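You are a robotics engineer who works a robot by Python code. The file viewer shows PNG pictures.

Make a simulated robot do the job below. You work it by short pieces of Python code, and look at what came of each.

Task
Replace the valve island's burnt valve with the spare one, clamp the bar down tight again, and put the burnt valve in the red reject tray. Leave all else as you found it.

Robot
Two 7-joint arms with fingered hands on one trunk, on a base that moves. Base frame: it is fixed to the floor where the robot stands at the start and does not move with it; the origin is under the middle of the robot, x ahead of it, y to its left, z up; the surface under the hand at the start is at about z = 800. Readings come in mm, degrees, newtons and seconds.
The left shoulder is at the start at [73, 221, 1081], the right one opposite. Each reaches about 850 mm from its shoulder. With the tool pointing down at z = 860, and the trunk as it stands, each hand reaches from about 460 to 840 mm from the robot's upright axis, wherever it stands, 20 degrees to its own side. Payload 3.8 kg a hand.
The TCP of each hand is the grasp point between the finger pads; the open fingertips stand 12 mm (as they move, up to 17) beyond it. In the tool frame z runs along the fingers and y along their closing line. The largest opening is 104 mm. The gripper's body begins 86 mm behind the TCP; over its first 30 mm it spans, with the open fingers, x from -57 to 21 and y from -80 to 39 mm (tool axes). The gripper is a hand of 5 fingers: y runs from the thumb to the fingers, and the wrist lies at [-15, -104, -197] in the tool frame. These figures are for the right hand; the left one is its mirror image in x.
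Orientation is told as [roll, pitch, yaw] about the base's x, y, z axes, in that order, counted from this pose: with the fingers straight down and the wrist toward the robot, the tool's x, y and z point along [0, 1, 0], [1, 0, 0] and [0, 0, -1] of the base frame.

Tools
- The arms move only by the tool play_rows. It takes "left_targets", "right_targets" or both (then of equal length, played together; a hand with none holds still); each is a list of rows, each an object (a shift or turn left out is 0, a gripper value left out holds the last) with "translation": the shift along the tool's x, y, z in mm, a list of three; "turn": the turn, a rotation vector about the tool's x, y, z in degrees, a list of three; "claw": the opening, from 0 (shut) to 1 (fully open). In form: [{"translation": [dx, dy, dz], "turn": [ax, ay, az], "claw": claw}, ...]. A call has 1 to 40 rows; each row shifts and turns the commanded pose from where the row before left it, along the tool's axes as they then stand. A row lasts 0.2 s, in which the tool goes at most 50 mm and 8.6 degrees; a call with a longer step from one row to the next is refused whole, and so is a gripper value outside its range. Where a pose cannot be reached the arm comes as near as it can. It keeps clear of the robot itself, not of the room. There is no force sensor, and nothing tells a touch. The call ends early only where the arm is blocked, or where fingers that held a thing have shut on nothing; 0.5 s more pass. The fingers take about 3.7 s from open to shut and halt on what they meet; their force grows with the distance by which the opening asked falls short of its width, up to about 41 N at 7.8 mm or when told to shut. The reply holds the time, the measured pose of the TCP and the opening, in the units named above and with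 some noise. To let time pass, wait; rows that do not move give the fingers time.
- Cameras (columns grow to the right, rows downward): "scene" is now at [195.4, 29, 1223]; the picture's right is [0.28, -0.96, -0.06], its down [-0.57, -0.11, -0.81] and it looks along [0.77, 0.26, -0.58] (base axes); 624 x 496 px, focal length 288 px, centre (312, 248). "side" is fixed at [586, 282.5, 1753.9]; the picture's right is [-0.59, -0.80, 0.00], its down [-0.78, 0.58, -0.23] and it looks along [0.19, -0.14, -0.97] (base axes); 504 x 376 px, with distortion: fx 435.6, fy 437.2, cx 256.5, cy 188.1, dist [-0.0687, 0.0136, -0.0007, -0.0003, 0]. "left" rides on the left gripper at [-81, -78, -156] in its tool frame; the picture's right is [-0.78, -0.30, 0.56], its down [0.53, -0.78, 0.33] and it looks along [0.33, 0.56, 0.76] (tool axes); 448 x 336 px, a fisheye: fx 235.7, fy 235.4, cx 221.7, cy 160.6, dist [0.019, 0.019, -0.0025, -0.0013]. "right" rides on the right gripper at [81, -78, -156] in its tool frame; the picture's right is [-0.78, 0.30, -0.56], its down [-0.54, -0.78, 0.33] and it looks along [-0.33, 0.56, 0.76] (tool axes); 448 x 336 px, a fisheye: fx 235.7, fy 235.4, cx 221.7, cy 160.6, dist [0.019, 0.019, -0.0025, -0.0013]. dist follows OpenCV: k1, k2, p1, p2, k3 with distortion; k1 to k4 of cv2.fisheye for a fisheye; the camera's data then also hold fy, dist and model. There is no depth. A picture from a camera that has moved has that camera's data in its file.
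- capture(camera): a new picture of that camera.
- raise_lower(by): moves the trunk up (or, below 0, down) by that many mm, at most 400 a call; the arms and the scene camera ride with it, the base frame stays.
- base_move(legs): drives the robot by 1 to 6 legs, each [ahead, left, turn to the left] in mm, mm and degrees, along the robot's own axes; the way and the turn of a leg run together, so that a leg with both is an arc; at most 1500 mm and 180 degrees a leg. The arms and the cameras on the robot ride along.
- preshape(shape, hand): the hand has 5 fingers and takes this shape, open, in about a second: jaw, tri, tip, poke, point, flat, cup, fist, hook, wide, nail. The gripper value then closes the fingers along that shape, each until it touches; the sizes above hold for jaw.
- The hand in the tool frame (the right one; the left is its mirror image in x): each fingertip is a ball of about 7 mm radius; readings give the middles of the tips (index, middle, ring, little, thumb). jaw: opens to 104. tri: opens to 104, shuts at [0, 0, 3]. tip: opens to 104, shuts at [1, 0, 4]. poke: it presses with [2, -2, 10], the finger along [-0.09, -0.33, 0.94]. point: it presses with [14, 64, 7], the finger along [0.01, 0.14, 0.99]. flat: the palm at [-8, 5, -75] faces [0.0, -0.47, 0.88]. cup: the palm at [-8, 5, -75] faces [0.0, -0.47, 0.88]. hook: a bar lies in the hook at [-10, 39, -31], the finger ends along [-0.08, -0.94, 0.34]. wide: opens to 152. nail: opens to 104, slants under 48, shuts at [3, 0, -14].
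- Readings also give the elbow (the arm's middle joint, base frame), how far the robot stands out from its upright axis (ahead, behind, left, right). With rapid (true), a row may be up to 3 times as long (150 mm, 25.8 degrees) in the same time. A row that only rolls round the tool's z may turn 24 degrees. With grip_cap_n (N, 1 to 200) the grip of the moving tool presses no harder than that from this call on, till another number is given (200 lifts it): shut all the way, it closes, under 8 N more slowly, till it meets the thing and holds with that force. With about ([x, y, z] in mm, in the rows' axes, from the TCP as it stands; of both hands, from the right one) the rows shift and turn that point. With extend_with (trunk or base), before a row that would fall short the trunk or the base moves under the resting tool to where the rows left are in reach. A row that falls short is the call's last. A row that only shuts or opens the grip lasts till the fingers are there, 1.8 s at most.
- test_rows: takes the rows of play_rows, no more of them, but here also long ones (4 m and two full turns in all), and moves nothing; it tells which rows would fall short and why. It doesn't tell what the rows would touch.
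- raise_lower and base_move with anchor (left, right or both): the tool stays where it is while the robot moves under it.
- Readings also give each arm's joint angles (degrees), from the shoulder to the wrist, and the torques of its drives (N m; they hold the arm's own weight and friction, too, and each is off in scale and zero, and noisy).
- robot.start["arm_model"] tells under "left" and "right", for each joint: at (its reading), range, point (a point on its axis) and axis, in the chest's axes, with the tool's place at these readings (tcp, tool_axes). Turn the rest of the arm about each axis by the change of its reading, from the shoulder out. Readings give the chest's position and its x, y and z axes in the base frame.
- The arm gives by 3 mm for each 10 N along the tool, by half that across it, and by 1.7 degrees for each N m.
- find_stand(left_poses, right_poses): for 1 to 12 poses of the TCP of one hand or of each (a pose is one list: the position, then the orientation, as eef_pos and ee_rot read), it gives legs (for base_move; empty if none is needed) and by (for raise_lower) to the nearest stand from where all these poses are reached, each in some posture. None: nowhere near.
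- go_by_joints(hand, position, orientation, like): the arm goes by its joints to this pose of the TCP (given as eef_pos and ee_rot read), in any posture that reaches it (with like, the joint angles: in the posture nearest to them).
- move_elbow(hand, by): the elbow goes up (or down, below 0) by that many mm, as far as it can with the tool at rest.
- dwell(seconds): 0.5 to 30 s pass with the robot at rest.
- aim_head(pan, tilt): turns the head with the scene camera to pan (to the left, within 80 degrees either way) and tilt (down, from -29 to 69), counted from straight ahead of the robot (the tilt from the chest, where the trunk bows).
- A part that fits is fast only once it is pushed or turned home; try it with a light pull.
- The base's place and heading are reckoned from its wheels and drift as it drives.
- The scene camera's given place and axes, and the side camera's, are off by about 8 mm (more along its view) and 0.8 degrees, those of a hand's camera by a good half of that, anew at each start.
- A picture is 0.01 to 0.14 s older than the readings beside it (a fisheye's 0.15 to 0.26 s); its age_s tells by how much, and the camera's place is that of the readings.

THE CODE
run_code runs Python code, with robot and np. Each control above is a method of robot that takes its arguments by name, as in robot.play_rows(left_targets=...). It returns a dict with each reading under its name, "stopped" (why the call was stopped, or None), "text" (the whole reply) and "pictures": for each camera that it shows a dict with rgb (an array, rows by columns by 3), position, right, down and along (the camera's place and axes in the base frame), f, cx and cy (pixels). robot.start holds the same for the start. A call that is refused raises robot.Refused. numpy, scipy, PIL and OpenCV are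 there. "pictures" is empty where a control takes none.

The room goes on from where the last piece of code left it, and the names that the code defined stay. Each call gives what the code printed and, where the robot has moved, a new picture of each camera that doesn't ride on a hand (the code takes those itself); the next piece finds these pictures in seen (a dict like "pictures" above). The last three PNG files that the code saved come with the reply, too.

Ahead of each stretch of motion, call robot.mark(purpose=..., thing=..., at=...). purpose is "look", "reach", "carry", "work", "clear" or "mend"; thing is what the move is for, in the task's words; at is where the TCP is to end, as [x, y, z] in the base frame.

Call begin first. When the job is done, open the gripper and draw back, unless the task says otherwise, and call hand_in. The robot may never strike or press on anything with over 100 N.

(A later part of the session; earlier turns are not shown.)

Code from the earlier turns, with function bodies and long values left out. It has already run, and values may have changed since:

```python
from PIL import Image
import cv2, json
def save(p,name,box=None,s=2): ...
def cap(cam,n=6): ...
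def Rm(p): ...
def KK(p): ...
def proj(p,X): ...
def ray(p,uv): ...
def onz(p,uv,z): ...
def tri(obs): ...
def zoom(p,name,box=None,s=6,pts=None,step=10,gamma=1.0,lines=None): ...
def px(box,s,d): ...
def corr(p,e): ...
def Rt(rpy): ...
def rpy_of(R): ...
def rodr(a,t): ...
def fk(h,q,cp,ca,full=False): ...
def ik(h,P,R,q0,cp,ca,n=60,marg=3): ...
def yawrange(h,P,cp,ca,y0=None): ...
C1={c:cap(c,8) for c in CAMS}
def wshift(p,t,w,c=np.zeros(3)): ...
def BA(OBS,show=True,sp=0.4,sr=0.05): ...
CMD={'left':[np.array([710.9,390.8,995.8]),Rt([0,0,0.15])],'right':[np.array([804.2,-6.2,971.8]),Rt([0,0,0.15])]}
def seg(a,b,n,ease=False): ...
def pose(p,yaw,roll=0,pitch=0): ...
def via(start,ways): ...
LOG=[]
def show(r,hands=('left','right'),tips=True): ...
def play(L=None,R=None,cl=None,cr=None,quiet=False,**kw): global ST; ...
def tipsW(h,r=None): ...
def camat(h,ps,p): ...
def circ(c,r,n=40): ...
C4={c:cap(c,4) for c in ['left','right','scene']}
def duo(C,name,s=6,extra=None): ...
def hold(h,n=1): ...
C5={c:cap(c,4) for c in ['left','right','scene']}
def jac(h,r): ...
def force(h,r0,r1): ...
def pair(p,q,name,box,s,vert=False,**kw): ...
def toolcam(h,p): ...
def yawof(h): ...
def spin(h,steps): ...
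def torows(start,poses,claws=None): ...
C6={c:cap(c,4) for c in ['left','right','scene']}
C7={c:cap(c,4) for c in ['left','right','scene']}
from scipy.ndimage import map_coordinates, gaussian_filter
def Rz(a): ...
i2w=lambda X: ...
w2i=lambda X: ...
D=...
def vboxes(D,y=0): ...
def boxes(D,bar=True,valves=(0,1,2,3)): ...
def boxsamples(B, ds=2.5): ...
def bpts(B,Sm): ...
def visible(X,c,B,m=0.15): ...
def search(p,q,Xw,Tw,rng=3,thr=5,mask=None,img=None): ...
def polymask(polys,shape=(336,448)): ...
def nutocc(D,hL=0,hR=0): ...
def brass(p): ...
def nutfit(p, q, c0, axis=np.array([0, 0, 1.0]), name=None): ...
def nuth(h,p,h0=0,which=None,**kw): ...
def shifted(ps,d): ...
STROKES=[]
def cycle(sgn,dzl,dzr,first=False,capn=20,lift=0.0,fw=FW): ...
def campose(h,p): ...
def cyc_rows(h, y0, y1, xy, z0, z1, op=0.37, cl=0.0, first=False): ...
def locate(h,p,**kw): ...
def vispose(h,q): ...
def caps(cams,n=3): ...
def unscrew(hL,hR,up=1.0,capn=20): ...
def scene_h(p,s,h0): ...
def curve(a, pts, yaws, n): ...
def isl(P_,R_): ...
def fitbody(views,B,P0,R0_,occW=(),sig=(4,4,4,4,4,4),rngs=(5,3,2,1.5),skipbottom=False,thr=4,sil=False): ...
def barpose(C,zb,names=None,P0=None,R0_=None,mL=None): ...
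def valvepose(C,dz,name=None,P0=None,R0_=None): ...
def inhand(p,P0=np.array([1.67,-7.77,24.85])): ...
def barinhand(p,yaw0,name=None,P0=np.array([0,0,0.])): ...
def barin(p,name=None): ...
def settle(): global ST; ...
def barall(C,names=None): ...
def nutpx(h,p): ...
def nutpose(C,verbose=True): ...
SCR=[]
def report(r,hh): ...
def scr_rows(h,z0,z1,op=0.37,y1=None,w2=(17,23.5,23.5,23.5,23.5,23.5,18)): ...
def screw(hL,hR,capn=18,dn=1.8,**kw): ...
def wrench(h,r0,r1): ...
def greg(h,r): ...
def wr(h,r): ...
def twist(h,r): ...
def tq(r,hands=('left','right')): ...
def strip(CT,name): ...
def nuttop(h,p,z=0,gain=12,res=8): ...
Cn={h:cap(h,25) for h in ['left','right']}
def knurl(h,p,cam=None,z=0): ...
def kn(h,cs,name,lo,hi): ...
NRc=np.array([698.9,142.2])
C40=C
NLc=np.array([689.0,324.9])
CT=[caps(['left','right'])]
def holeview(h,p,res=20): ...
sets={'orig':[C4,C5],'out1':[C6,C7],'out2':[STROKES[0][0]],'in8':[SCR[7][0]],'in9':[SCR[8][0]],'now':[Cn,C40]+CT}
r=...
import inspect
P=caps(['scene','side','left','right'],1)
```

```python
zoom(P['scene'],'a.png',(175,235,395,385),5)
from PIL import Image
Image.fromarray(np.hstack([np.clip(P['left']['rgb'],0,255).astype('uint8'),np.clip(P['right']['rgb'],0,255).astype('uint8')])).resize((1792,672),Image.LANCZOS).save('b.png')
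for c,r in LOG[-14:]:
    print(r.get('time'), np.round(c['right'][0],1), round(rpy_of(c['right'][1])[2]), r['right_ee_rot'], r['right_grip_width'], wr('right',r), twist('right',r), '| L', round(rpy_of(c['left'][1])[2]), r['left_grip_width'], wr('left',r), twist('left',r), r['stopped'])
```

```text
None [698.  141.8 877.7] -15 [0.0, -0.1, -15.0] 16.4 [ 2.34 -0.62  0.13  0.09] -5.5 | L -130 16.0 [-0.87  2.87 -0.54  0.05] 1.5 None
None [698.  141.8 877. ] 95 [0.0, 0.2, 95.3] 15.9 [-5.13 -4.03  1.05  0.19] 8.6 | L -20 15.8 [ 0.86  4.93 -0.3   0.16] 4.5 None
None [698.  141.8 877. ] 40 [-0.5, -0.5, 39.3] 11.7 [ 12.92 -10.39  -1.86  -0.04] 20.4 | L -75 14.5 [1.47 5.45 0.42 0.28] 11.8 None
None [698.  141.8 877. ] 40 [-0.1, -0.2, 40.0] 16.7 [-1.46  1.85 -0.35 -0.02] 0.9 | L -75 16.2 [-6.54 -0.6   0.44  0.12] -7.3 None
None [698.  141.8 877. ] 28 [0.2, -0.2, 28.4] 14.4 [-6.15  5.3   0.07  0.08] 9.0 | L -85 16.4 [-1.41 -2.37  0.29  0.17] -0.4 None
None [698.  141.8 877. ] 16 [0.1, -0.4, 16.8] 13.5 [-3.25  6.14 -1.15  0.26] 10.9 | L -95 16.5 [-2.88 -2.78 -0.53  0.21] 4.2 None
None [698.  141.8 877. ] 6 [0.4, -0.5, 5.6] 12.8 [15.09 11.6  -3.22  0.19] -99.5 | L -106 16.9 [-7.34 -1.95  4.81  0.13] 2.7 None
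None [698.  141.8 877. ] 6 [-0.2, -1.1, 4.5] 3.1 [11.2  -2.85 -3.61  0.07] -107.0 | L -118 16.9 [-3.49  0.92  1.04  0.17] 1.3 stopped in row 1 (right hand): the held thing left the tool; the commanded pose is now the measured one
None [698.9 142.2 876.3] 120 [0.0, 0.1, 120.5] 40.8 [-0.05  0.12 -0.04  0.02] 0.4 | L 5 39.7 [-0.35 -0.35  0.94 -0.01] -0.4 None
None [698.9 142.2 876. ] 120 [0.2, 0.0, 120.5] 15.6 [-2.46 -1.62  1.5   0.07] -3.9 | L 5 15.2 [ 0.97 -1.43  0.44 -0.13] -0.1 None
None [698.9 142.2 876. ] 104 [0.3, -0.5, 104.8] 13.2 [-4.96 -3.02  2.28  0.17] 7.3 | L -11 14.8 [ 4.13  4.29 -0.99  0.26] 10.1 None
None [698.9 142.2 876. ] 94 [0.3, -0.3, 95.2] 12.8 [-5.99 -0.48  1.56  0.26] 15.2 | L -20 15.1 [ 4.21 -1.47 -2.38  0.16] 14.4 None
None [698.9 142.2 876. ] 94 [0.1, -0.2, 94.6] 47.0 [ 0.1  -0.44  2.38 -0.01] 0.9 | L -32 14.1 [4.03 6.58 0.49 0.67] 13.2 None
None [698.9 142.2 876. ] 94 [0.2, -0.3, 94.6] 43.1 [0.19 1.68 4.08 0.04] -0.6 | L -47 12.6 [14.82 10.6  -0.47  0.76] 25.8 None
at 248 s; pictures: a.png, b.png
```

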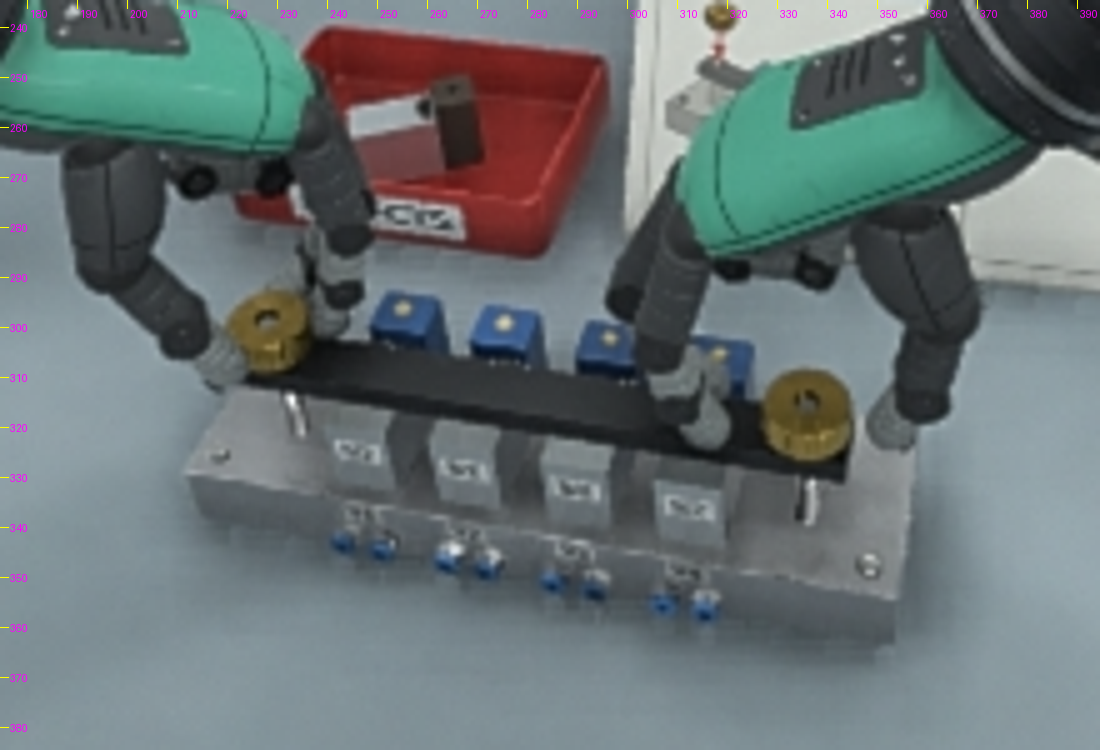

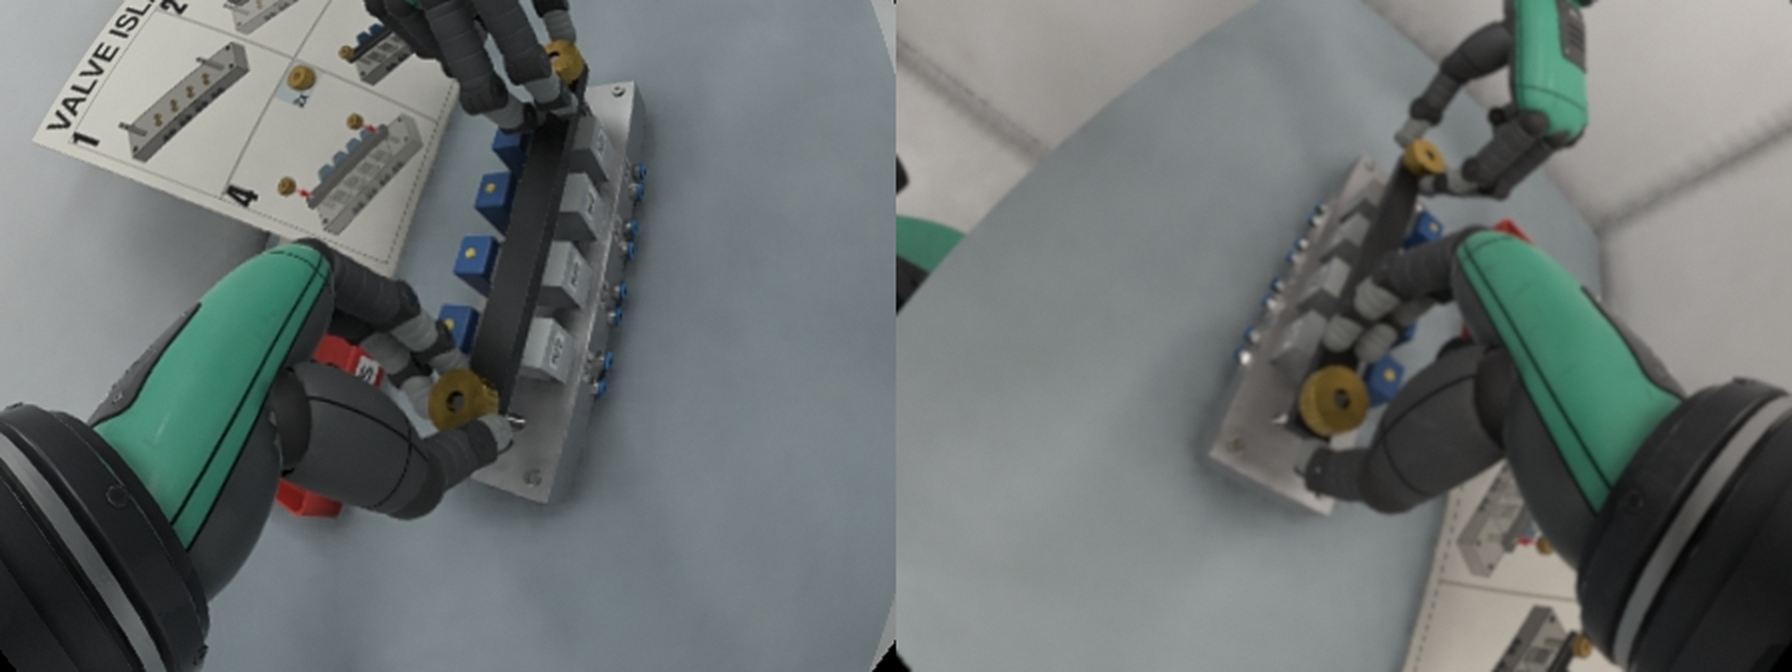

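```python
robot.mark(purpose='work',thing='right thumb nut of the bar',at=[698.9,142.2,876])
r=play(hold('left',2),hold('right',2),cl=0.45,cr=0.0,quiet=True); tq(r)
r=play(None,spin('right',[-8,-8,-8]),quiet=True); tq(r)
P1=caps(['scene','right'],2)
zoom(P1['scene'],'a.png',(295,280,375,350),10)
zoom(P1['right'],'b.png',(170,150,270,250),8)
```

```text
left yaw -47 [0.4, -0.4, -47.5] wrench [-0.23 -0.21  1.47  0.05] twist -0.3 w 46.8 [[-9.1, 30.2, 3.9], [9.1, 31.2, 4.2], [0.3, -32.1, 2.9]]
   right yaw 94 [0.2, -0.2, 94.7] wrench [-4.77 -1.84  2.03  0.02] twist 6.6 w 13.5 [[10.9, 8.5, 2.1], [-7.5, 16.3, 4.3], [-2.0, -19.4, 2.3]]
   left yaw -47 [0.4, -0.5, -47.5] wrench [ 0.04 -0.33  3.63 -0.02] twist 0.1 w 45.3 [[-8.3, 30.1, 5.1], [9.1, 31.2, 4.2], [0.3, -32.1, 2.9]]
   right yaw 70 [0.3, -0.4, 71.3] wrench [-9.32  0.43  2.01  0.41] twist 17.1 w 12.6 [[9.2, 7.2, 1.6], [-8.7, 16.7, 4.3], [-9.0, -18.2, 0.9]]
at 252 s; pictures: scene, side, a.png, b.png
```

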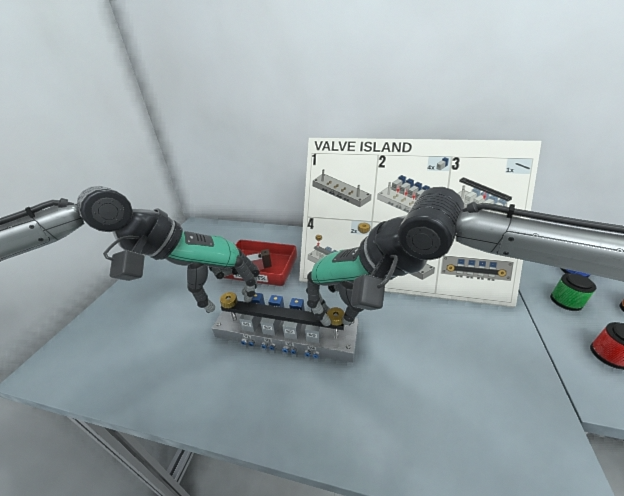

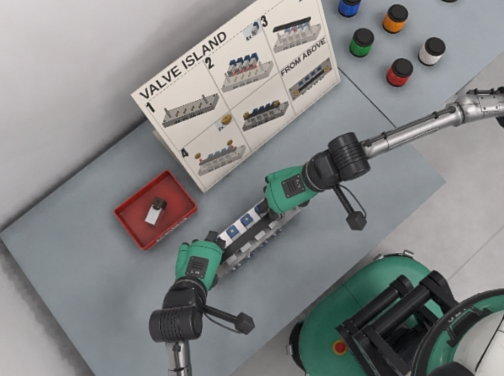

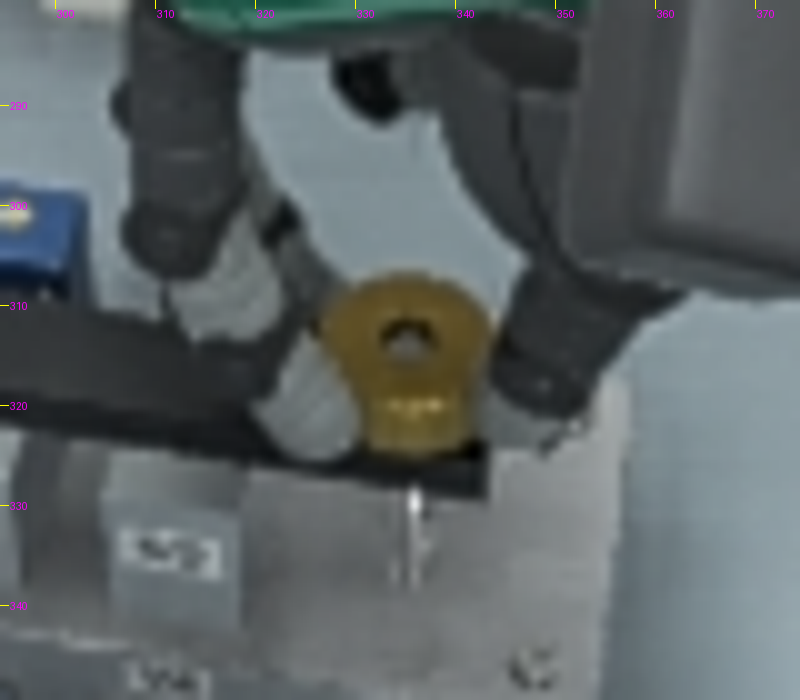

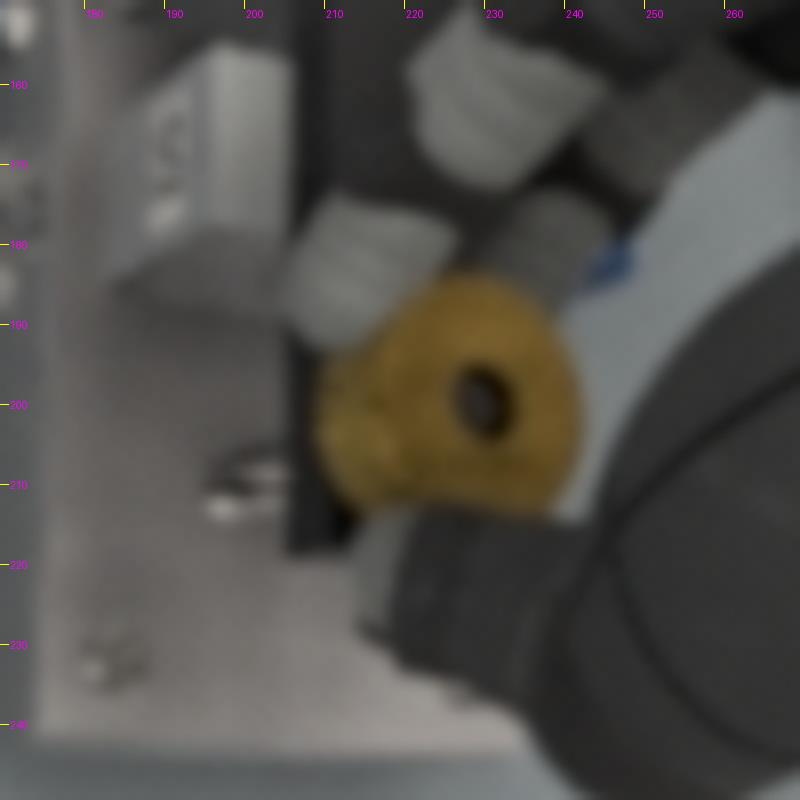

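```python
r=play(None,spin('right',[-5,-5]),quiet=True); tq(r,['right'])
P2=caps(['scene','right'],2)
zoom(P2['scene'],'a.png',(295,280,375,350),10)
zoom(P2['right'],'b.png',(170,150,270,250),8)
```

```text
right yaw 60 [0.3, -0.7, 61.5] wrench [ 0.07 19.74 -0.03  0.23] twist -62.3 w 6.7 [[8.6, 10.9, 3.1], [-7.5, 10.0, 3.1], [9.4, 5.8, -4.6]]
at 253 s; pictures: scene, side, a.png, b.png
```

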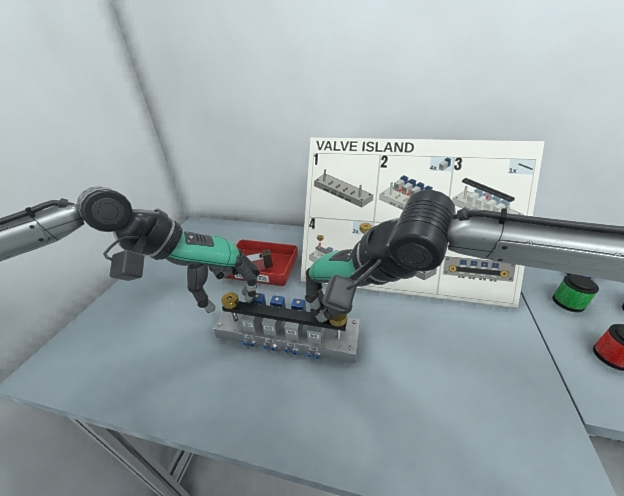

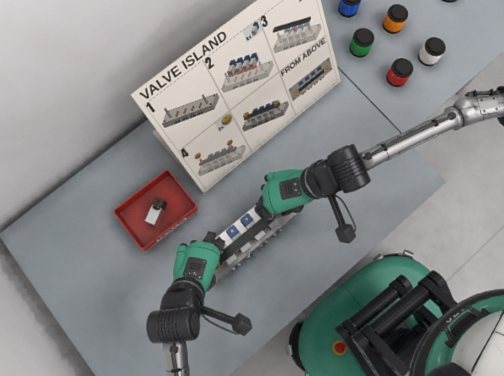

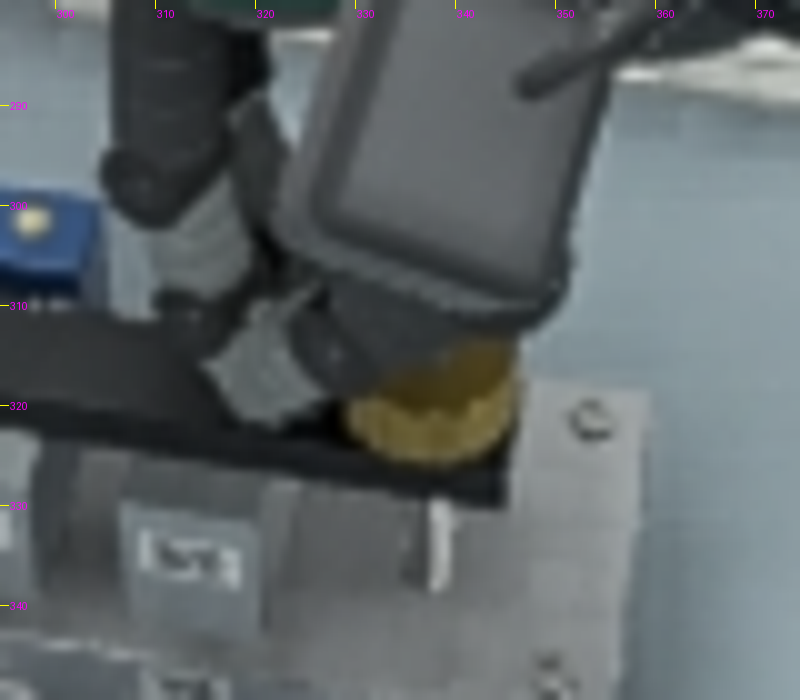

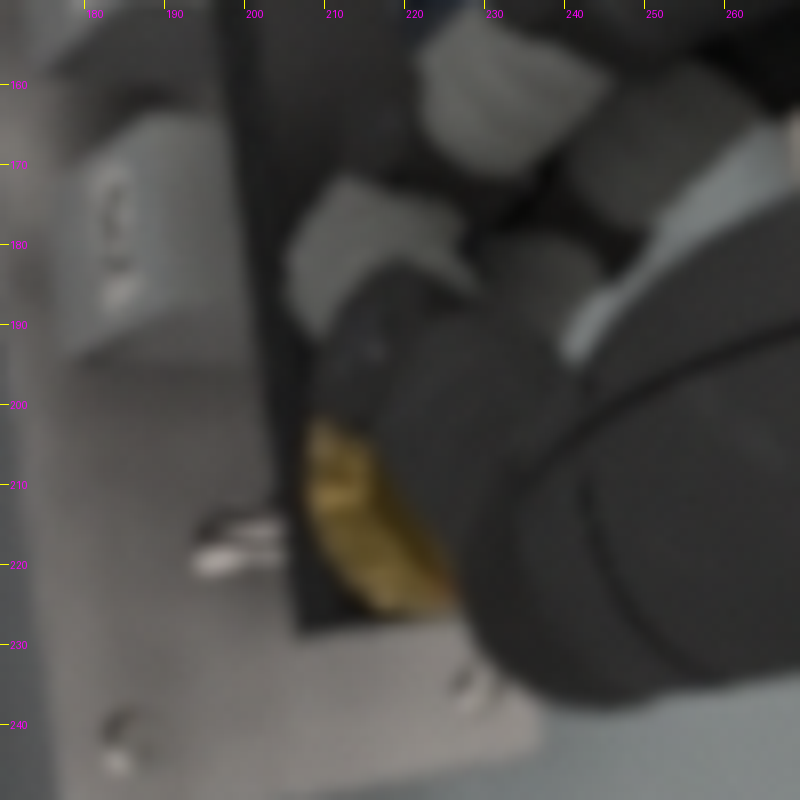

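```python
for i,(c,r_) in enumerate(LOG):
    try:
        print(i, np.round(c['right'][0],1), round(rpy_of(c['right'][1])[2]), r_['right_grip_width'], wr('right',r_), twist('right',r_), '| L',np.round(c['left'][0][2],1), round(rpy_of(c['left'][1])[2]), r_['left_grip_width'], wr('left',r_), twist('left',r_))
    except Exception as e: print(i,e)
print(D)
```

```text
6.56  4.35 -0.17  0.03] 3.5 | L 881.0 30 17.7 [0.08 0.21 1.28 0.04] -1.7
2 [698.3 141.6 882.5] 145 18.3 [ 4.36  2.94 -2.77 -0.05] -0.2 | L 882.5 30 15.9 [ 6.15  3.96 -3.51 -0.04] 1.1
3 [698.3 141.6 883. ] 145 19.9 [ 5.51  2.49 -2.3  -0.03] 2.4 | L 883.0 30 18.0 [ 5.44  3.33 -1.22 -0.1 ] 2.8
4 [698.3 141.6 883.8] 145 18.6 [ 6.51  2.88 -3.09  0.01] 2.9 | L 883.8 30 17.1 [ 7.19  3.11 -3.79 -0.11] 2.8
5 [698.3 141.6 884.2] 145 19.2 [ 9.76  3.65 -3.2   0.05] 0.2 | L 884.2 30 17.5 [ 4.56  4.57 -2.32  0.02] -0.3
6 [698.3 141.6 884.7] 145 20.5 [ 7.49  2.35 -1.09 -0.01] 2.5 | L 884.7 30 17.6 [ 4.32  3.35 -2.33 -0.03] -2.1
7 [698.3 141.6 887.7] 145 20.5 [ 5.74  1.53 -3.2   0.07] 2.5 | L 887.7 30 17.5 [ 4.39  4.4  -7.32  0.01] -2.1
8 [698.3 141.6 882.7] 145 35.6 [ 0.1   0.1   0.58 -0.05] 0.0 | L 882.7 30 35.4 [ 0.28 -0.22  0.18  0.02] -1.7
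9 [698.3 141.6 888.9] 145 21.9 [-0.13 -0.18 -0.09  0.01] 0.0 | L 885.5 30 18.7 [ 0.75  0.22 -0.3   0.01] 1.4
10 [665.  20. 820.] 90 21.5 [ 0.07  0.5  -0.78  0.02] -0.6 | L 820.0 10 19.3 [ 0.1   0.05 -0.2   0.  ] 1.1
11 [665.   20.  811.5] 90 21.5 [-0.4  -0.39  1.66 -0.1 ] 0.2 | L 811.5 10 19.2 [-0.09 -0.28  0.94 -0.01] -1.1
12 [680. 125. 935.] 38 41.7 [-0.    0.27  0.18  0.01] 0.2 | L 900.0 -45 71.5 [-0.05 -0.01 -0.16 -0.01] -0.0
13 [691.9 233.  880. ] 3 30.3 [ 0.03 -0.19  0.55  0.01] -9.6 | L 900.0 -45 71.5 [ 0.31 -0.17 -0.45  0.02] -0.0
14 [693.4 233.6 862.4] 3 28.2 [0.45 0.11 0.07 0.02] -9.4 | L 900.0 -45 71.5 [ 0.31 -0.24 -0.53  0.  ] -0.0
15 [693.4 233.6 862.4] 3 16.1 [ 0.65 -0.22 -0.64 -0.01] -8.3 | L 900.0 -45 71.5 [ 0.17  0.2  -0.04  0.  ] -0.0
16 [693.4 233.6 875.4] 3 14.9 [-0.08 -0.07  0.01  0.  ] -7.6 | L 900.0 -45 71.5 [0.01 0.05 0.09 0.02] -0.0
17 [693.4 233.6 889.4] 3 14.9 [ 0.42  0.39 -0.57 -0.  ] -7.6 | L 900.0 -45 71.5 [ 0.27  0.04 -0.11 -0.03] -0.0
18 [ 640. -300.  905.] 20 14.9 [ 0.05  0.08 -0.84 -0.  ] -7.6 | L 900.0 -45 71.5 [-0.1   0.39  0.26  0.  ] -0.0
19 [ 640. -300.  905.] 20 14.9 [-0.47  0.08  0.17 -0.03] -10.2 | L 880.3 3 70.9 [-0.17  0.44  0.41  0.04] 4.2
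20 [ 640. -300.  905.] 20 14.9 [-0.18  0.07  0.07  0.03] -10.2 | L 848.3 4 70.9 [ 0.55 -0.19 -0.24 -0.02] 4.2
21 [ 640. -300.  905.] 20 14.9 [-0.24  0.03  0.16  0.02] -10.2 | L 848.3 4 44.9 [-0.39 -0.01 -0.23 -0.02] 6.6
22 [ 640. -300.  905.] 20 14.9 [ 0.08  0.17 -0.21  0.01] -10.2 | L 856.3 4 45.0 [ 0.16 -0.34 -0.78 -0.03] 6.5
23 [ 640. -300.  905.] 20 14.9 [ 0.04  0.17 -0.41  0.01] -10.2 | L 832.0 -58 44.5 [ 0.17 -0.   -0.97 -0.01] 5.7
24 [ 640. -300.  905.] 20 14.9 [-0.28  0.05  0.1   0.01] -10.2 | L 824.0 -58 44.5 [ 0.25  0.46  1.52 -0.03] 5.7
25 [ 640. -300.  905.] 20 14.9 [ 0.07  0.05 -0.37  0.05] -10.2 | L 862.0 -58 68.9 [ 0.2  -0.06  0.3   0.04] 4.3
26 [ 640. -300.  905.] 20 14.9 [-0.76 -0.27  0.73 -0.  ] -10.2 | L 854.5 -107 68.8 [-0.28  0.14  0.18 -0.09] 4.3
27 [ 640. -300.  905.] 20 14.9 [-0.09  0.07  0.    0.01] -10.2 | L 820.7 -107 68.8 [-0.21  0.11  0.2   0.01] 4.3
28 [ 640. -300.  905.] 20 14.0 [-0.13 -0.    0.08  0.05] 3.1 | L 820.7 -107 45.6 [-0.1   0.14 -0.43  0.01] 4.9
29 [ 650. -110.  830.] 5 15.4 [-0.97  0.1   1.09 -0.08] -20.1 | L 862.3 5 45.1 [-0.32  0.25 -0.73  0.  ] 6.1
30 [ 650. -110.  830.] 5 14.8 [ 0.08  0.05 -0.3   0.  ] -23.4 | L 846.8 5 45.4 [1.03 0.6  0.67 0.  ] 6.1
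31 [ 650. -110.  830.] 5 14.4 [ 0.01 -0.15  0.06 -0.  ] -17.0 | L 840.3 5 45.4 [ 0.3   1.85 14.02 -0.07] 6.1
32 [ 650. -110.  830.] 5 14.6 [-0.06 -0.1   0.08  0.04] -11.8 | L 882.3 5 69.4 [-0.02 -0.1   0.39  0.03] 4.4
33 [ 650. -110.  830.] 5 14.6 [ 0.04  0.16 -0.3   0.01] -11.8 | L 900.0 -45 69.4 [ 0.77 -0.64 -0.59 -0.02] 4.4
34 [693.7 233.6 890.4] 3 15.7 [-0.35 -0.39 -0.06  0.05] -8.7 | L 900.0 -45 69.4 [ 0.29 -0.14 -0.41 -0.02] 4.4
35 [694.7 233.9 882.9] 2 14.8 [ 0.14  0.14 -0.74 -0.01] -8.3 | L 900.0 -45 69.4 [ 0.27 -0.07 -0.27 -0.  ] 4.4
36 [693.3 233.4 878.4] 3 14.8 [-0.13  0.19 -0.11  0.01] -8.3 | L 900.0 -45 69.4 [ 0.07 -0.07 -0.1   0.  ] 4.4
37 [693.7 233.4 862.1] 3 14.8 [-0.01  0.3   0.08  0.06] -8.3 | L 900.0 -45 69.4 [0.1  0.12 0.11 0.01] 4.4
38 [672.  60. 905.] 62 50.5 [-0.35 -0.13  0.84 -0.01] -4.2 | L 900.0 -45 69.4 [ 0.5  -0.21 -0.41 -0.02] 4.4
39 [665.  20. 832.] 90 41.3 [ 0.08  0.07 -0.29  0.03] -0.4 | L 832.0 10 41.5 [-0.76  0.03  1.42 -0.  ] -0.4
40 [665.   20.  812.3] 90 19.8 [-0.02  0.21 -0.32 -0.01] -0.2 | L 812.0 10 20.1 [-2.33 -0.27  4.4  -0.05] -0.2
41 [698.3 141.6 895. ] 145 20.1 [ 0.04 -0.18 -0.33  0.03] 0.1 | L 895.0 30 20.2 [ 0.13 -0.08 -0.9   0.03] -0.4
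42 [698.3 139.8 886.5] 145 20.1 [ 2.14  0.84  0.76 -0.  ] 1.4 | L 888.5 30 20.1 [-1.14 -0.22  0.7   0.02] -0.2
43 [698.4 140.4 880.8] 145 20.1 [ 2.03  0.45  3.81 -0.03] 1.4 | L 881.5 30 20.1 [ 1.48  1.07  5.23 -0.04] -0.2
44 [696.8 140.7 880.5] -15 20.1 [ 2.41  4.07  2.96 -0.02] -2.1 | L 881.2 -130 19.1 [ 1.06  1.24  3.22 -0.03] 2.8
45 [697.6 140.6 880.1] -15 19.4 [0.   4.42 1.53 0.06] 0.1 | L 881.1 -130 19.9 [2.86 1.8  0.97 0.  ] 5.2
46 [697.6 140.6 879.8] -15 20.3 [1.27 4.21 1.54 0.08] -2.1 | L 880.8 -130 20.0 [0.82 1.42 2.51 0.05] 2.5
47 [697.6 140.6 879.4] -15 19.5 [0.81 5.64 3.13 0.06] -3.2 | L 880.4 -130 20.0 [0.39 0.94 1.88 0.02] 3.0
48 [698.  141.8 879.4] -15 17.4 [2.78 1.18 2.01 0.01] -1.0 | L 880.7 -130 20.4 [1.69 4.25 0.98 0.03] 4.0
49 [698.  141.8 878.8] -15 18.9 [3.47 0.45 1.62 0.  ] -4.9 | L 880.2 -130 20.0 [ 1.6   0.49  1.54 -0.  ] 0.9
50 [698.  141.8 878.3] -15 18.7 [ 1.37 -0.55  2.24  0.04] 0.4 | L 879.6 -130 20.4 [ 1.77  2.31 -0.51  0.02] 0.7
51 [698.  141.8 878.2] -15 16.4 [-0.18 -4.01  0.79  0.09] -4.3 | L 879.4 -130 16.9 [-1.24  2.94 -1.85  0.02] -0.3
52 [698.  141.8 877.7] -15 16.4 [ 2.34 -0.62  0.13  0.09] -5.5 | L 878.9 -130 16.0 [-0.87  2.87 -0.54  0.05] 1.5
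53 [698.  141.8 877. ] 95 15.9 [-5.13 -4.03  1.05  0.19] 8.6 | L 878.3 -20 15.8 [ 0.86  4.93 -0.3   0.16] 4.5
54 [698.  141.8 877. ] 40 11.7 [ 12.92 -10.39  -1.86  -0.04] 20.4 | L 878.3 -75 14.5 [1.47 5.45 0.42 0.28] 11.8
55 [698.  141.8 877. ] 40 16.7 [-1.46  1.85 -0.35 -0.02] 0.9 | L 878.3 -75 16.2 [-6.54 -0.6   0.44  0.12] -7.3
56 [698.  141.8 877. ] 28 14.4 [-6.15  5.3   0.07  0.08] 9.0 | L 878.3 -85 16.4 [-1.41 -2.37  0.29  0.17] -0.4
57 [698.  141.8 877. ] 16 13.5 [-3.25  6.14 -1.15  0.26] 10.9 | L 878.3 -95 16.5 [-2.88 -2.78 -0.53  0.21] 4.2
58 [698.  141.8 877. ] 6 12.8 [15.09 11.6  -3.22  0.19] -99.5 | L 878.3 -106 16.9 [-7.34 -1.95  4.81  0.13] 2.7
59 [698.  141.8 877. ] 6 3.1 [11.2  -2.85 -3.61  0.07] -107.0 | L 878.3 -118 16.9 [-3.49  0.92  1.04  0.17] 1.3
60 [698.9 142.2 876.3] 120 40.8 [-0.05  0.12 -0.04  0.02] 0.4 | L 876.3 5 39.7 [-0.35 -0.35  0.94 -0.01] -0.4
61 [698.9 142.2 876. ] 120 15.6 [-2.46 -1.62  1.5   0.07] -3.9 | L 876.0 5 15.2 [ 0.97 -1.43  0.44 -0.13] -0.1
62 [698.9 142.2 876. ] 104 13.2 [-4.96 -3.02  2.28  0.17] 7.3 | L 876.0 -11 14.8 [ 4.13  4.29 -0.99  0.26] 10.1
63 [698.9 142.2 876. ] 94 12.8 [-5.99 -0.48  1.56  0.26] 15.2 | L 876.0 -20 15.1 [ 4.21 -1.47 -2.38  0.16] 14.4
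64 [698.9 142.2 876. ] 94 47.0 [ 0.1  -0.44  2.38 -0.01] 0.9 | L 876.0 -32 14.1 [4.03 6.58 0.49 0.67] 13.2
65 [698.9 142.2 876. ] 94 43.1 [0.19 1.68 4.08 0.04] -0.6 | L 876.0 -47 12.6 [14.82 10.6  -0.47  0.76] 25.8
66 [698.9 142.2 876. ] 94 13.5 [-4.77 -1.84  2.03  0.02] 6.6 | L 876.0 -47 46.8 [-0.23 -0.21  1.47  0.05] -0.3
67 [698.9 142.2 876. ] 70 12.6 [-9.32  0.43  2.01  0.41] 17.1 | L 876.0 -47 45.3 [ 0.04 -0.33  3.63 -0.02] 0.1
68 [698.9 142.2 876. ] 60 6.7 [ 0.07 19.74 -0.03  0.23] -62.3 | L 876.0 -47 46.6 [-1.27 -0.79  5.17 -0.02] -0.0
{'bx0': np.float64(-26.23509596350265), 'bx1': np.float64(44.95773670136742), 'by': np.float64(124.69164619278644), 'vx0': np.float64(-19.29347788318652), 'vx1': np.float64(19.163725515726092), 'vy': np.float64(11.1508325932036), 'vz': np.float64(31.323576853744036), 'cx1': np.float64(37.05708564843488), 'cy': np.float64(10.38212471137911), 'cz': np.float64(38.54187388485929), 'barx': np.float64(9.846202668200833), 'bary': np.float64(105.72499807753258), 'barz': np.float64(40.07596193249145), 'nr': 13.8, 'nz': 56.5, 'nk': 11, 'sy': 92.05, 'pitch': 38.0}
at 253 s; pictures: none, as the robot has not moved
```

```python
for i,(c,r_) in enumerate(LOG[:3]):
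    print(i, np.round(c['right'][0],1), round(rpy_of(c['right'][1])[2]), r_['right_grip_width'], wr('right',r_), twist('right',r_), '| L',np.round(c['left'][0][2],1), round(rpy_of(c['left'][1])[2]), r_['left_grip_width'], wr('left',r_), twist('left',r_))
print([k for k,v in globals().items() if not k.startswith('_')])
for i in range(53,69):
    r_=LOG[i][1]; print(i,'R',np.array(r_['right_fingertips'])[[0,1,4]].tolist(),'L',np.array(r_['left_fingertips'])[[0,1,4]].tolist())
zoom(C1['scene'],'a.png',(195,265,375,375),7)
```

```text
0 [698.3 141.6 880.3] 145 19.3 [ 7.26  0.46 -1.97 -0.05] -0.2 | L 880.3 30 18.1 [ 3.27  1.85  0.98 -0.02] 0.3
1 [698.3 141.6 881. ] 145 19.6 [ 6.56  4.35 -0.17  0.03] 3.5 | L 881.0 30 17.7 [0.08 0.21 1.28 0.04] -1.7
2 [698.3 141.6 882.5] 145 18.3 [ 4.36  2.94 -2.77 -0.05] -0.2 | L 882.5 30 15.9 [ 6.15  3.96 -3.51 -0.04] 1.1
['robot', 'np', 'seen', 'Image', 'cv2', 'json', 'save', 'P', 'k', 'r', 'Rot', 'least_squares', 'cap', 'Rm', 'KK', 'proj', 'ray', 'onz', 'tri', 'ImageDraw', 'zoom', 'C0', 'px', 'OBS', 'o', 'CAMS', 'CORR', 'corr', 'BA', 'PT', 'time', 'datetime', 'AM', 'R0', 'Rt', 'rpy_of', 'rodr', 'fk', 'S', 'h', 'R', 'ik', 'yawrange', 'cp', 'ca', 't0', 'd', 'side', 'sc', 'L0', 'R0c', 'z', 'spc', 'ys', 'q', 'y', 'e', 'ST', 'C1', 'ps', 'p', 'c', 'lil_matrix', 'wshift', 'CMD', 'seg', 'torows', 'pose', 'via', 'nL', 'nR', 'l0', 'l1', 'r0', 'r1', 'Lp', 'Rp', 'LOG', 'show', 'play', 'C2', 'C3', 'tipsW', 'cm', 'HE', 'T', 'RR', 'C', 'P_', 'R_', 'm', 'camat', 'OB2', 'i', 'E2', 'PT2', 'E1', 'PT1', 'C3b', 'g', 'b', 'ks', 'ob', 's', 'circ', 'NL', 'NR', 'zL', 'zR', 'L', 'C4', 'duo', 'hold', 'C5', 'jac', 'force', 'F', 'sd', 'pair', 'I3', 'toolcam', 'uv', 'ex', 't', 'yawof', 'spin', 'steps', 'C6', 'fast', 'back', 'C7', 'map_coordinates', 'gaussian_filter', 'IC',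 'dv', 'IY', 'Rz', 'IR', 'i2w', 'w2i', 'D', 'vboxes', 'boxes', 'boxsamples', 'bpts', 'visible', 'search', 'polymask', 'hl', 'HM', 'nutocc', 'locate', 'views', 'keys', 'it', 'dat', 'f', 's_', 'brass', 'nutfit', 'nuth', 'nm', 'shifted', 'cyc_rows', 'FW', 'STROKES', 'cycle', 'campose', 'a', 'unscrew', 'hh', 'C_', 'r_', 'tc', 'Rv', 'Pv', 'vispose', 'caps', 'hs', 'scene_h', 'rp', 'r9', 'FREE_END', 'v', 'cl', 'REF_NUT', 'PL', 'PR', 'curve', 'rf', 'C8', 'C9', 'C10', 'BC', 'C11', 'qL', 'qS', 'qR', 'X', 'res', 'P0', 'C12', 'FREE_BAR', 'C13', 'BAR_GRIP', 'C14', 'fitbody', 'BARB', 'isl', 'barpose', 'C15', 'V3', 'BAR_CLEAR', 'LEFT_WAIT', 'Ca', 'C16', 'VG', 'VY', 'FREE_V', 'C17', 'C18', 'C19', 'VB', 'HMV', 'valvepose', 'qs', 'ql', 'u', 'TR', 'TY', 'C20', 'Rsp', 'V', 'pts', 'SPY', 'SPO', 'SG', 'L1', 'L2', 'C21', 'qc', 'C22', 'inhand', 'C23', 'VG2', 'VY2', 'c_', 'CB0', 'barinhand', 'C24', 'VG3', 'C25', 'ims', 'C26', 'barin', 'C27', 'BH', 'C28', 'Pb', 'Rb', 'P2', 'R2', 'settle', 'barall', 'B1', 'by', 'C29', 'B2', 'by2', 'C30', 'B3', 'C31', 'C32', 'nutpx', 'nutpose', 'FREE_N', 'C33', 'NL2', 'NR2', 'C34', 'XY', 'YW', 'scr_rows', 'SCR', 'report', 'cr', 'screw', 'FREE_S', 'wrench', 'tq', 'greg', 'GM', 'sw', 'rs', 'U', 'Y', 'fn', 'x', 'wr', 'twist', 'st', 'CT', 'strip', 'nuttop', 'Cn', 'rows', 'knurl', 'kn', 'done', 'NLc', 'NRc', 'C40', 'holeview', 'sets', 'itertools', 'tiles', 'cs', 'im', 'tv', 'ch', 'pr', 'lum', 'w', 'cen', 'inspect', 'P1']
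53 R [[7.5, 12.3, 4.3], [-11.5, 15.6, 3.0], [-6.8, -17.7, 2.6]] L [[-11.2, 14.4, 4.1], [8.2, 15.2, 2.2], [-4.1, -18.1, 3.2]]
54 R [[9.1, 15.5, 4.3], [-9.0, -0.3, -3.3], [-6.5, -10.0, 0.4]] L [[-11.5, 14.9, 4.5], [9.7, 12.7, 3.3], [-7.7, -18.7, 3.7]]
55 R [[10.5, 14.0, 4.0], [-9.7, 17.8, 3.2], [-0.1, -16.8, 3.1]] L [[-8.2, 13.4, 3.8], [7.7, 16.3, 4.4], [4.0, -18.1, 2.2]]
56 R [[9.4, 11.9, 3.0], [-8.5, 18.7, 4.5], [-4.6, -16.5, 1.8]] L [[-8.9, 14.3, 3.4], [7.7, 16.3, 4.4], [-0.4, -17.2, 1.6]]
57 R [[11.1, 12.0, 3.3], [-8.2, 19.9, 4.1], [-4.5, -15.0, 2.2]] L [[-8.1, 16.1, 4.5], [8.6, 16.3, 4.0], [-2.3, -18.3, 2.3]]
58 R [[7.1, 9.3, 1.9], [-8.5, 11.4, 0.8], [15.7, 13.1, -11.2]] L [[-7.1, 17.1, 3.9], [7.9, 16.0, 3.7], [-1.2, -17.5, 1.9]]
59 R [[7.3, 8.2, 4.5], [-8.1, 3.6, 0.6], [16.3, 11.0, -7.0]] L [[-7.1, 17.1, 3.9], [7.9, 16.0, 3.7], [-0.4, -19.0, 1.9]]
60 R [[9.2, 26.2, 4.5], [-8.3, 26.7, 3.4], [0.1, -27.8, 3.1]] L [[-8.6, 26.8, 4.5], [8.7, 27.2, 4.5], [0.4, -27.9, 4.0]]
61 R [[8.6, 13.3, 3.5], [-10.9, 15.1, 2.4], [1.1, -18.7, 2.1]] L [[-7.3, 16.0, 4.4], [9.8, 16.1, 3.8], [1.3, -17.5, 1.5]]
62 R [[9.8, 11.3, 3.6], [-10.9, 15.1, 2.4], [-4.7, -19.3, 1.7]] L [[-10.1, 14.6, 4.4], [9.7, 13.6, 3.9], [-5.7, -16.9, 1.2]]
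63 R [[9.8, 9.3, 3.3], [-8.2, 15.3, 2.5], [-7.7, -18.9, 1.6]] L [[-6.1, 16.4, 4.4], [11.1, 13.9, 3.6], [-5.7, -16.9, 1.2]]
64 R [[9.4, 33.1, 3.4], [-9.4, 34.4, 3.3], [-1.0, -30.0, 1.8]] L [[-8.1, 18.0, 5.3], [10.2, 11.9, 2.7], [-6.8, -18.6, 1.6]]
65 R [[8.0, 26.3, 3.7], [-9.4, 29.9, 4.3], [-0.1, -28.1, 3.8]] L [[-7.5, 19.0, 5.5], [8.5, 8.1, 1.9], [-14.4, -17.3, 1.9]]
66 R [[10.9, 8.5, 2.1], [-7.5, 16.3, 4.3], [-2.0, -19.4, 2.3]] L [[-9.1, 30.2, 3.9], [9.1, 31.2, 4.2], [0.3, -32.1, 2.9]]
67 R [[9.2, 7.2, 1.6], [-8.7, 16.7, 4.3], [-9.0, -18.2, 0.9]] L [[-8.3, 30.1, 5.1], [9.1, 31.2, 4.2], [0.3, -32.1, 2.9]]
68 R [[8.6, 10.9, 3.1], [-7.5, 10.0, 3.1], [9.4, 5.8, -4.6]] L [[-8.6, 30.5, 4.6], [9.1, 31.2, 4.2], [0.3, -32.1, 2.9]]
at 253 s; pictures: a.png
```

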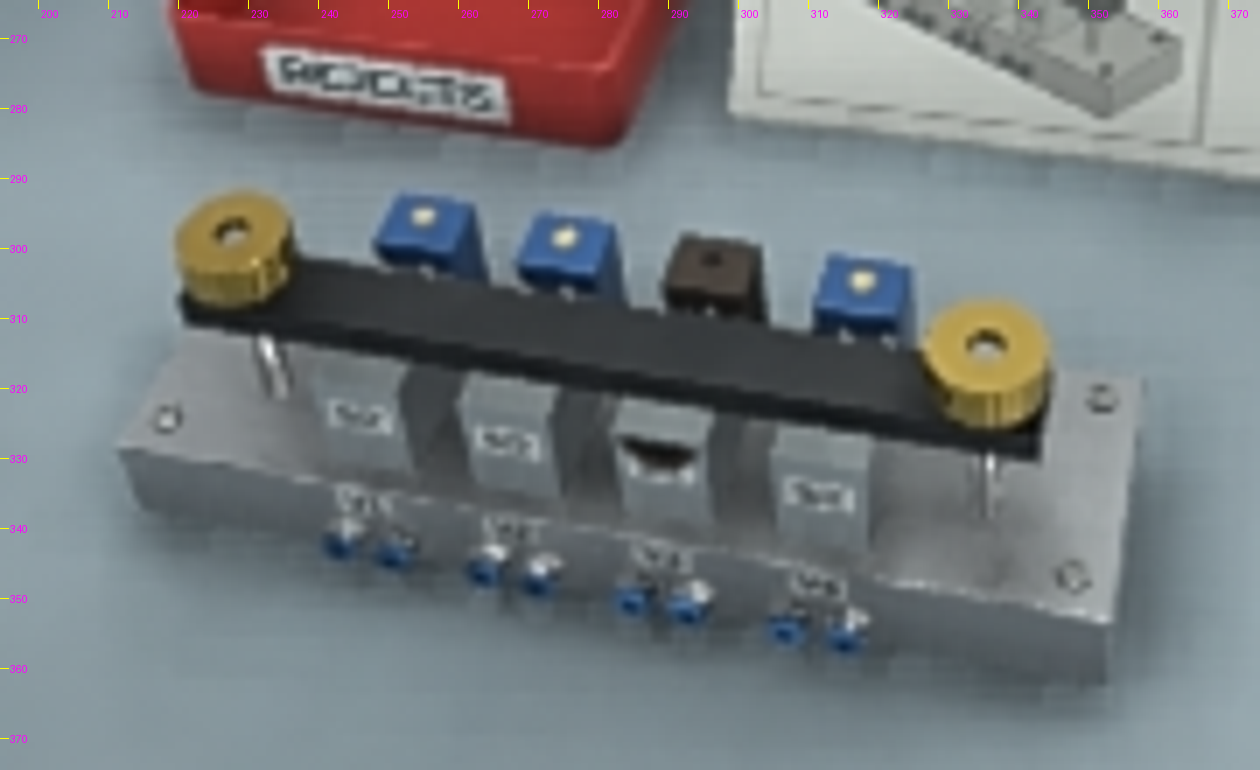

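```python
robot.mark(purpose='clear',thing='thumb nuts of the bar',at=[698.9,142.2,876])
r=play(None,hold('right',2),cr=0.45,quiet=True); tq(r)
P3=caps(['scene','left','right'],6)
zoom(P3['right'],'b.png',(170,150,270,250),8)
zoom(P1['right'],'a.png',(170,150,270,250),8)
```

```text
left yaw -47 [0.1, -0.4, -47.6] wrench [ 0.7  -0.58 -0.01 -0.06] twist -0.0 w 46.6 [[-8.6, 30.5, 4.6], [9.1, 31.2, 4.2], [0.3, -32.1, 2.9]]
   right yaw 60 [0.4, -0.1, 60.4] wrench [-0.22 -0.54  2.46 -0.04] twist 0.0 w 48.7 [[8.3, 28.9, 3.3], [-8.4, 30.5, 4.3], [-0.1, -32.6, 2.8]]
at 255 s; pictures: scene, side, b.png, a.png
```

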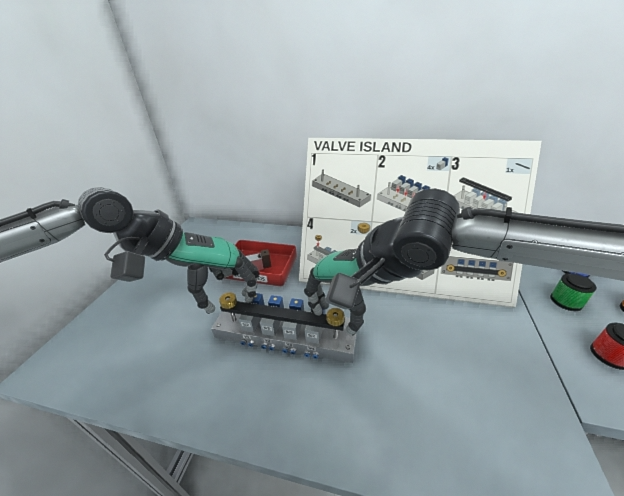

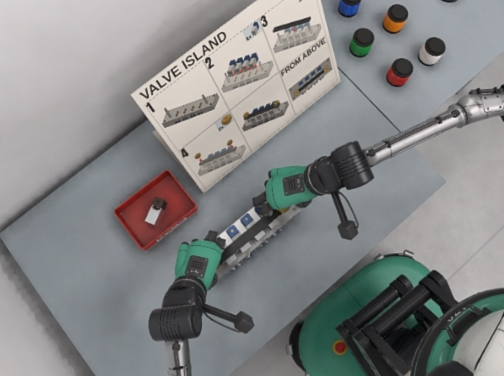

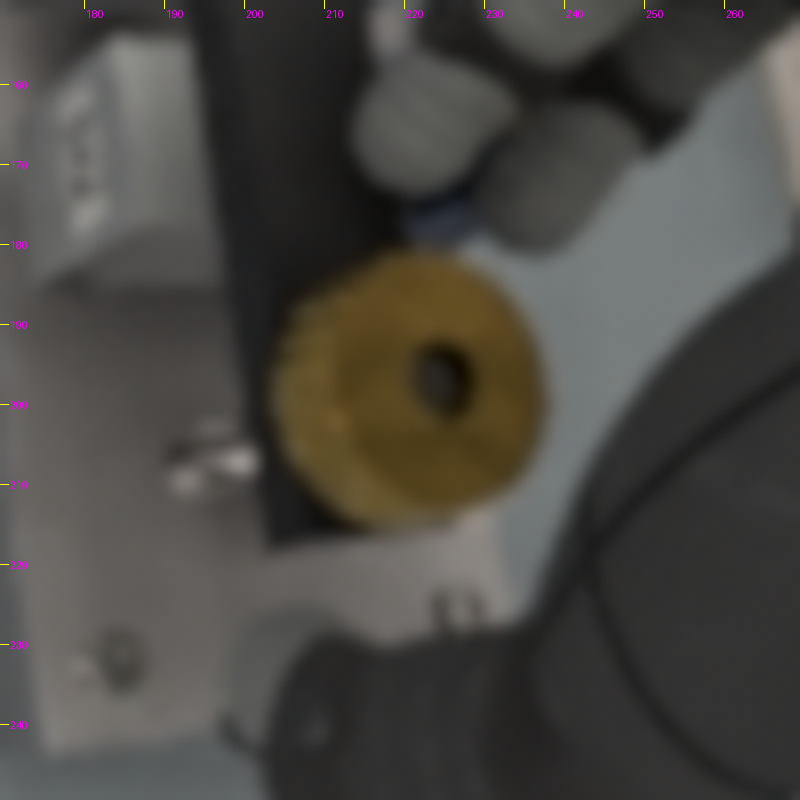

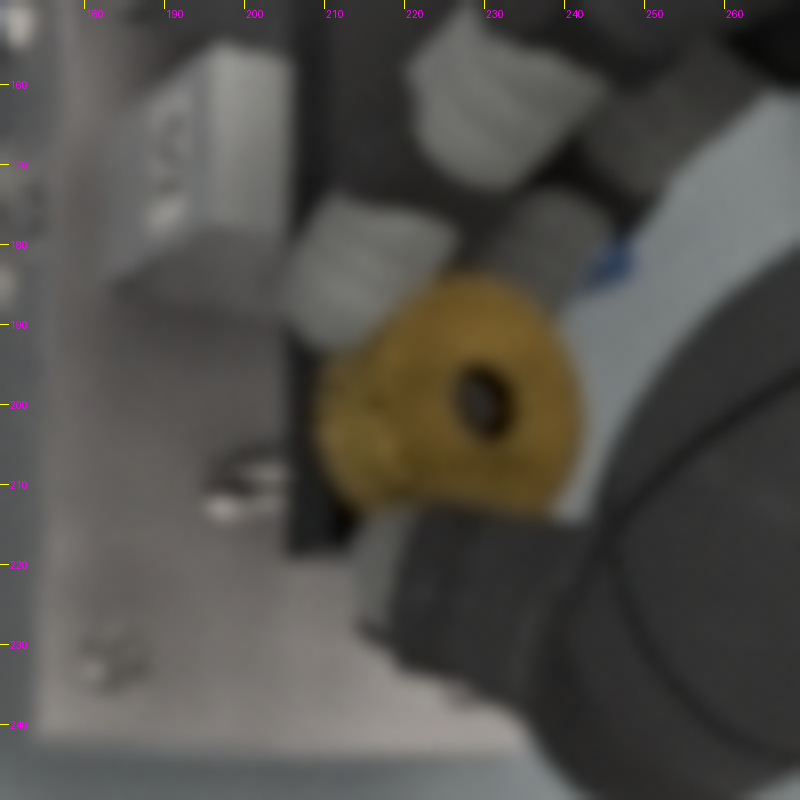

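```python
P4=caps(['scene','left','right'],16)
def big(p,box,s=12,g=1.5): return cv2.resize(np.clip(p['rgb'][box[1]:box[3],box[0]:box[2]]*g,0,255).astype('uint8'),None,fx=s,fy=s,interpolation=cv2.INTER_CUBIC)
bR=(320,302,352,340); bL=(213,286,245,324)
Image.fromarray(np.vstack([np.hstack([big(C1['scene'],b,g=1.1),big(P['scene'],b),big(P4['scene'],b)]) for b in (bR,bL)])).save('a.png')
for nm,c in (('C1',C1),('P',P),('P3',P3),('P4',P4)):
    print(nm,[scene_h(c['scene'],s,-1.3) for s in (1,-1)])
ims=[]
for c,cam in ((P,'right'),(P4,'right'),(P,'scene'),(P4,'scene'),(C1,'scene')):
    im,a0=knurl('right',c[cam],cam,z=-1.2); print(cam,a0); ims+= [im[:,110*4:260*4],np.zeros((4,600),'uint8')]
Image.fromarray(np.vstack(ims)).resize((1200,490)).save('b.png')
```

```text
C1 [-1.61, -1.15]
P [-1.27, -2.43]
P3 [-1.55, -2.76]
P4 [-1.58, -2.78]
right -128.58465720985708
right -164.21902586229285
scene -168.05390245171293
scene -167.4260754619489
scene -167.54960444321304
at 255 s; pictures: a.png, b.png
```

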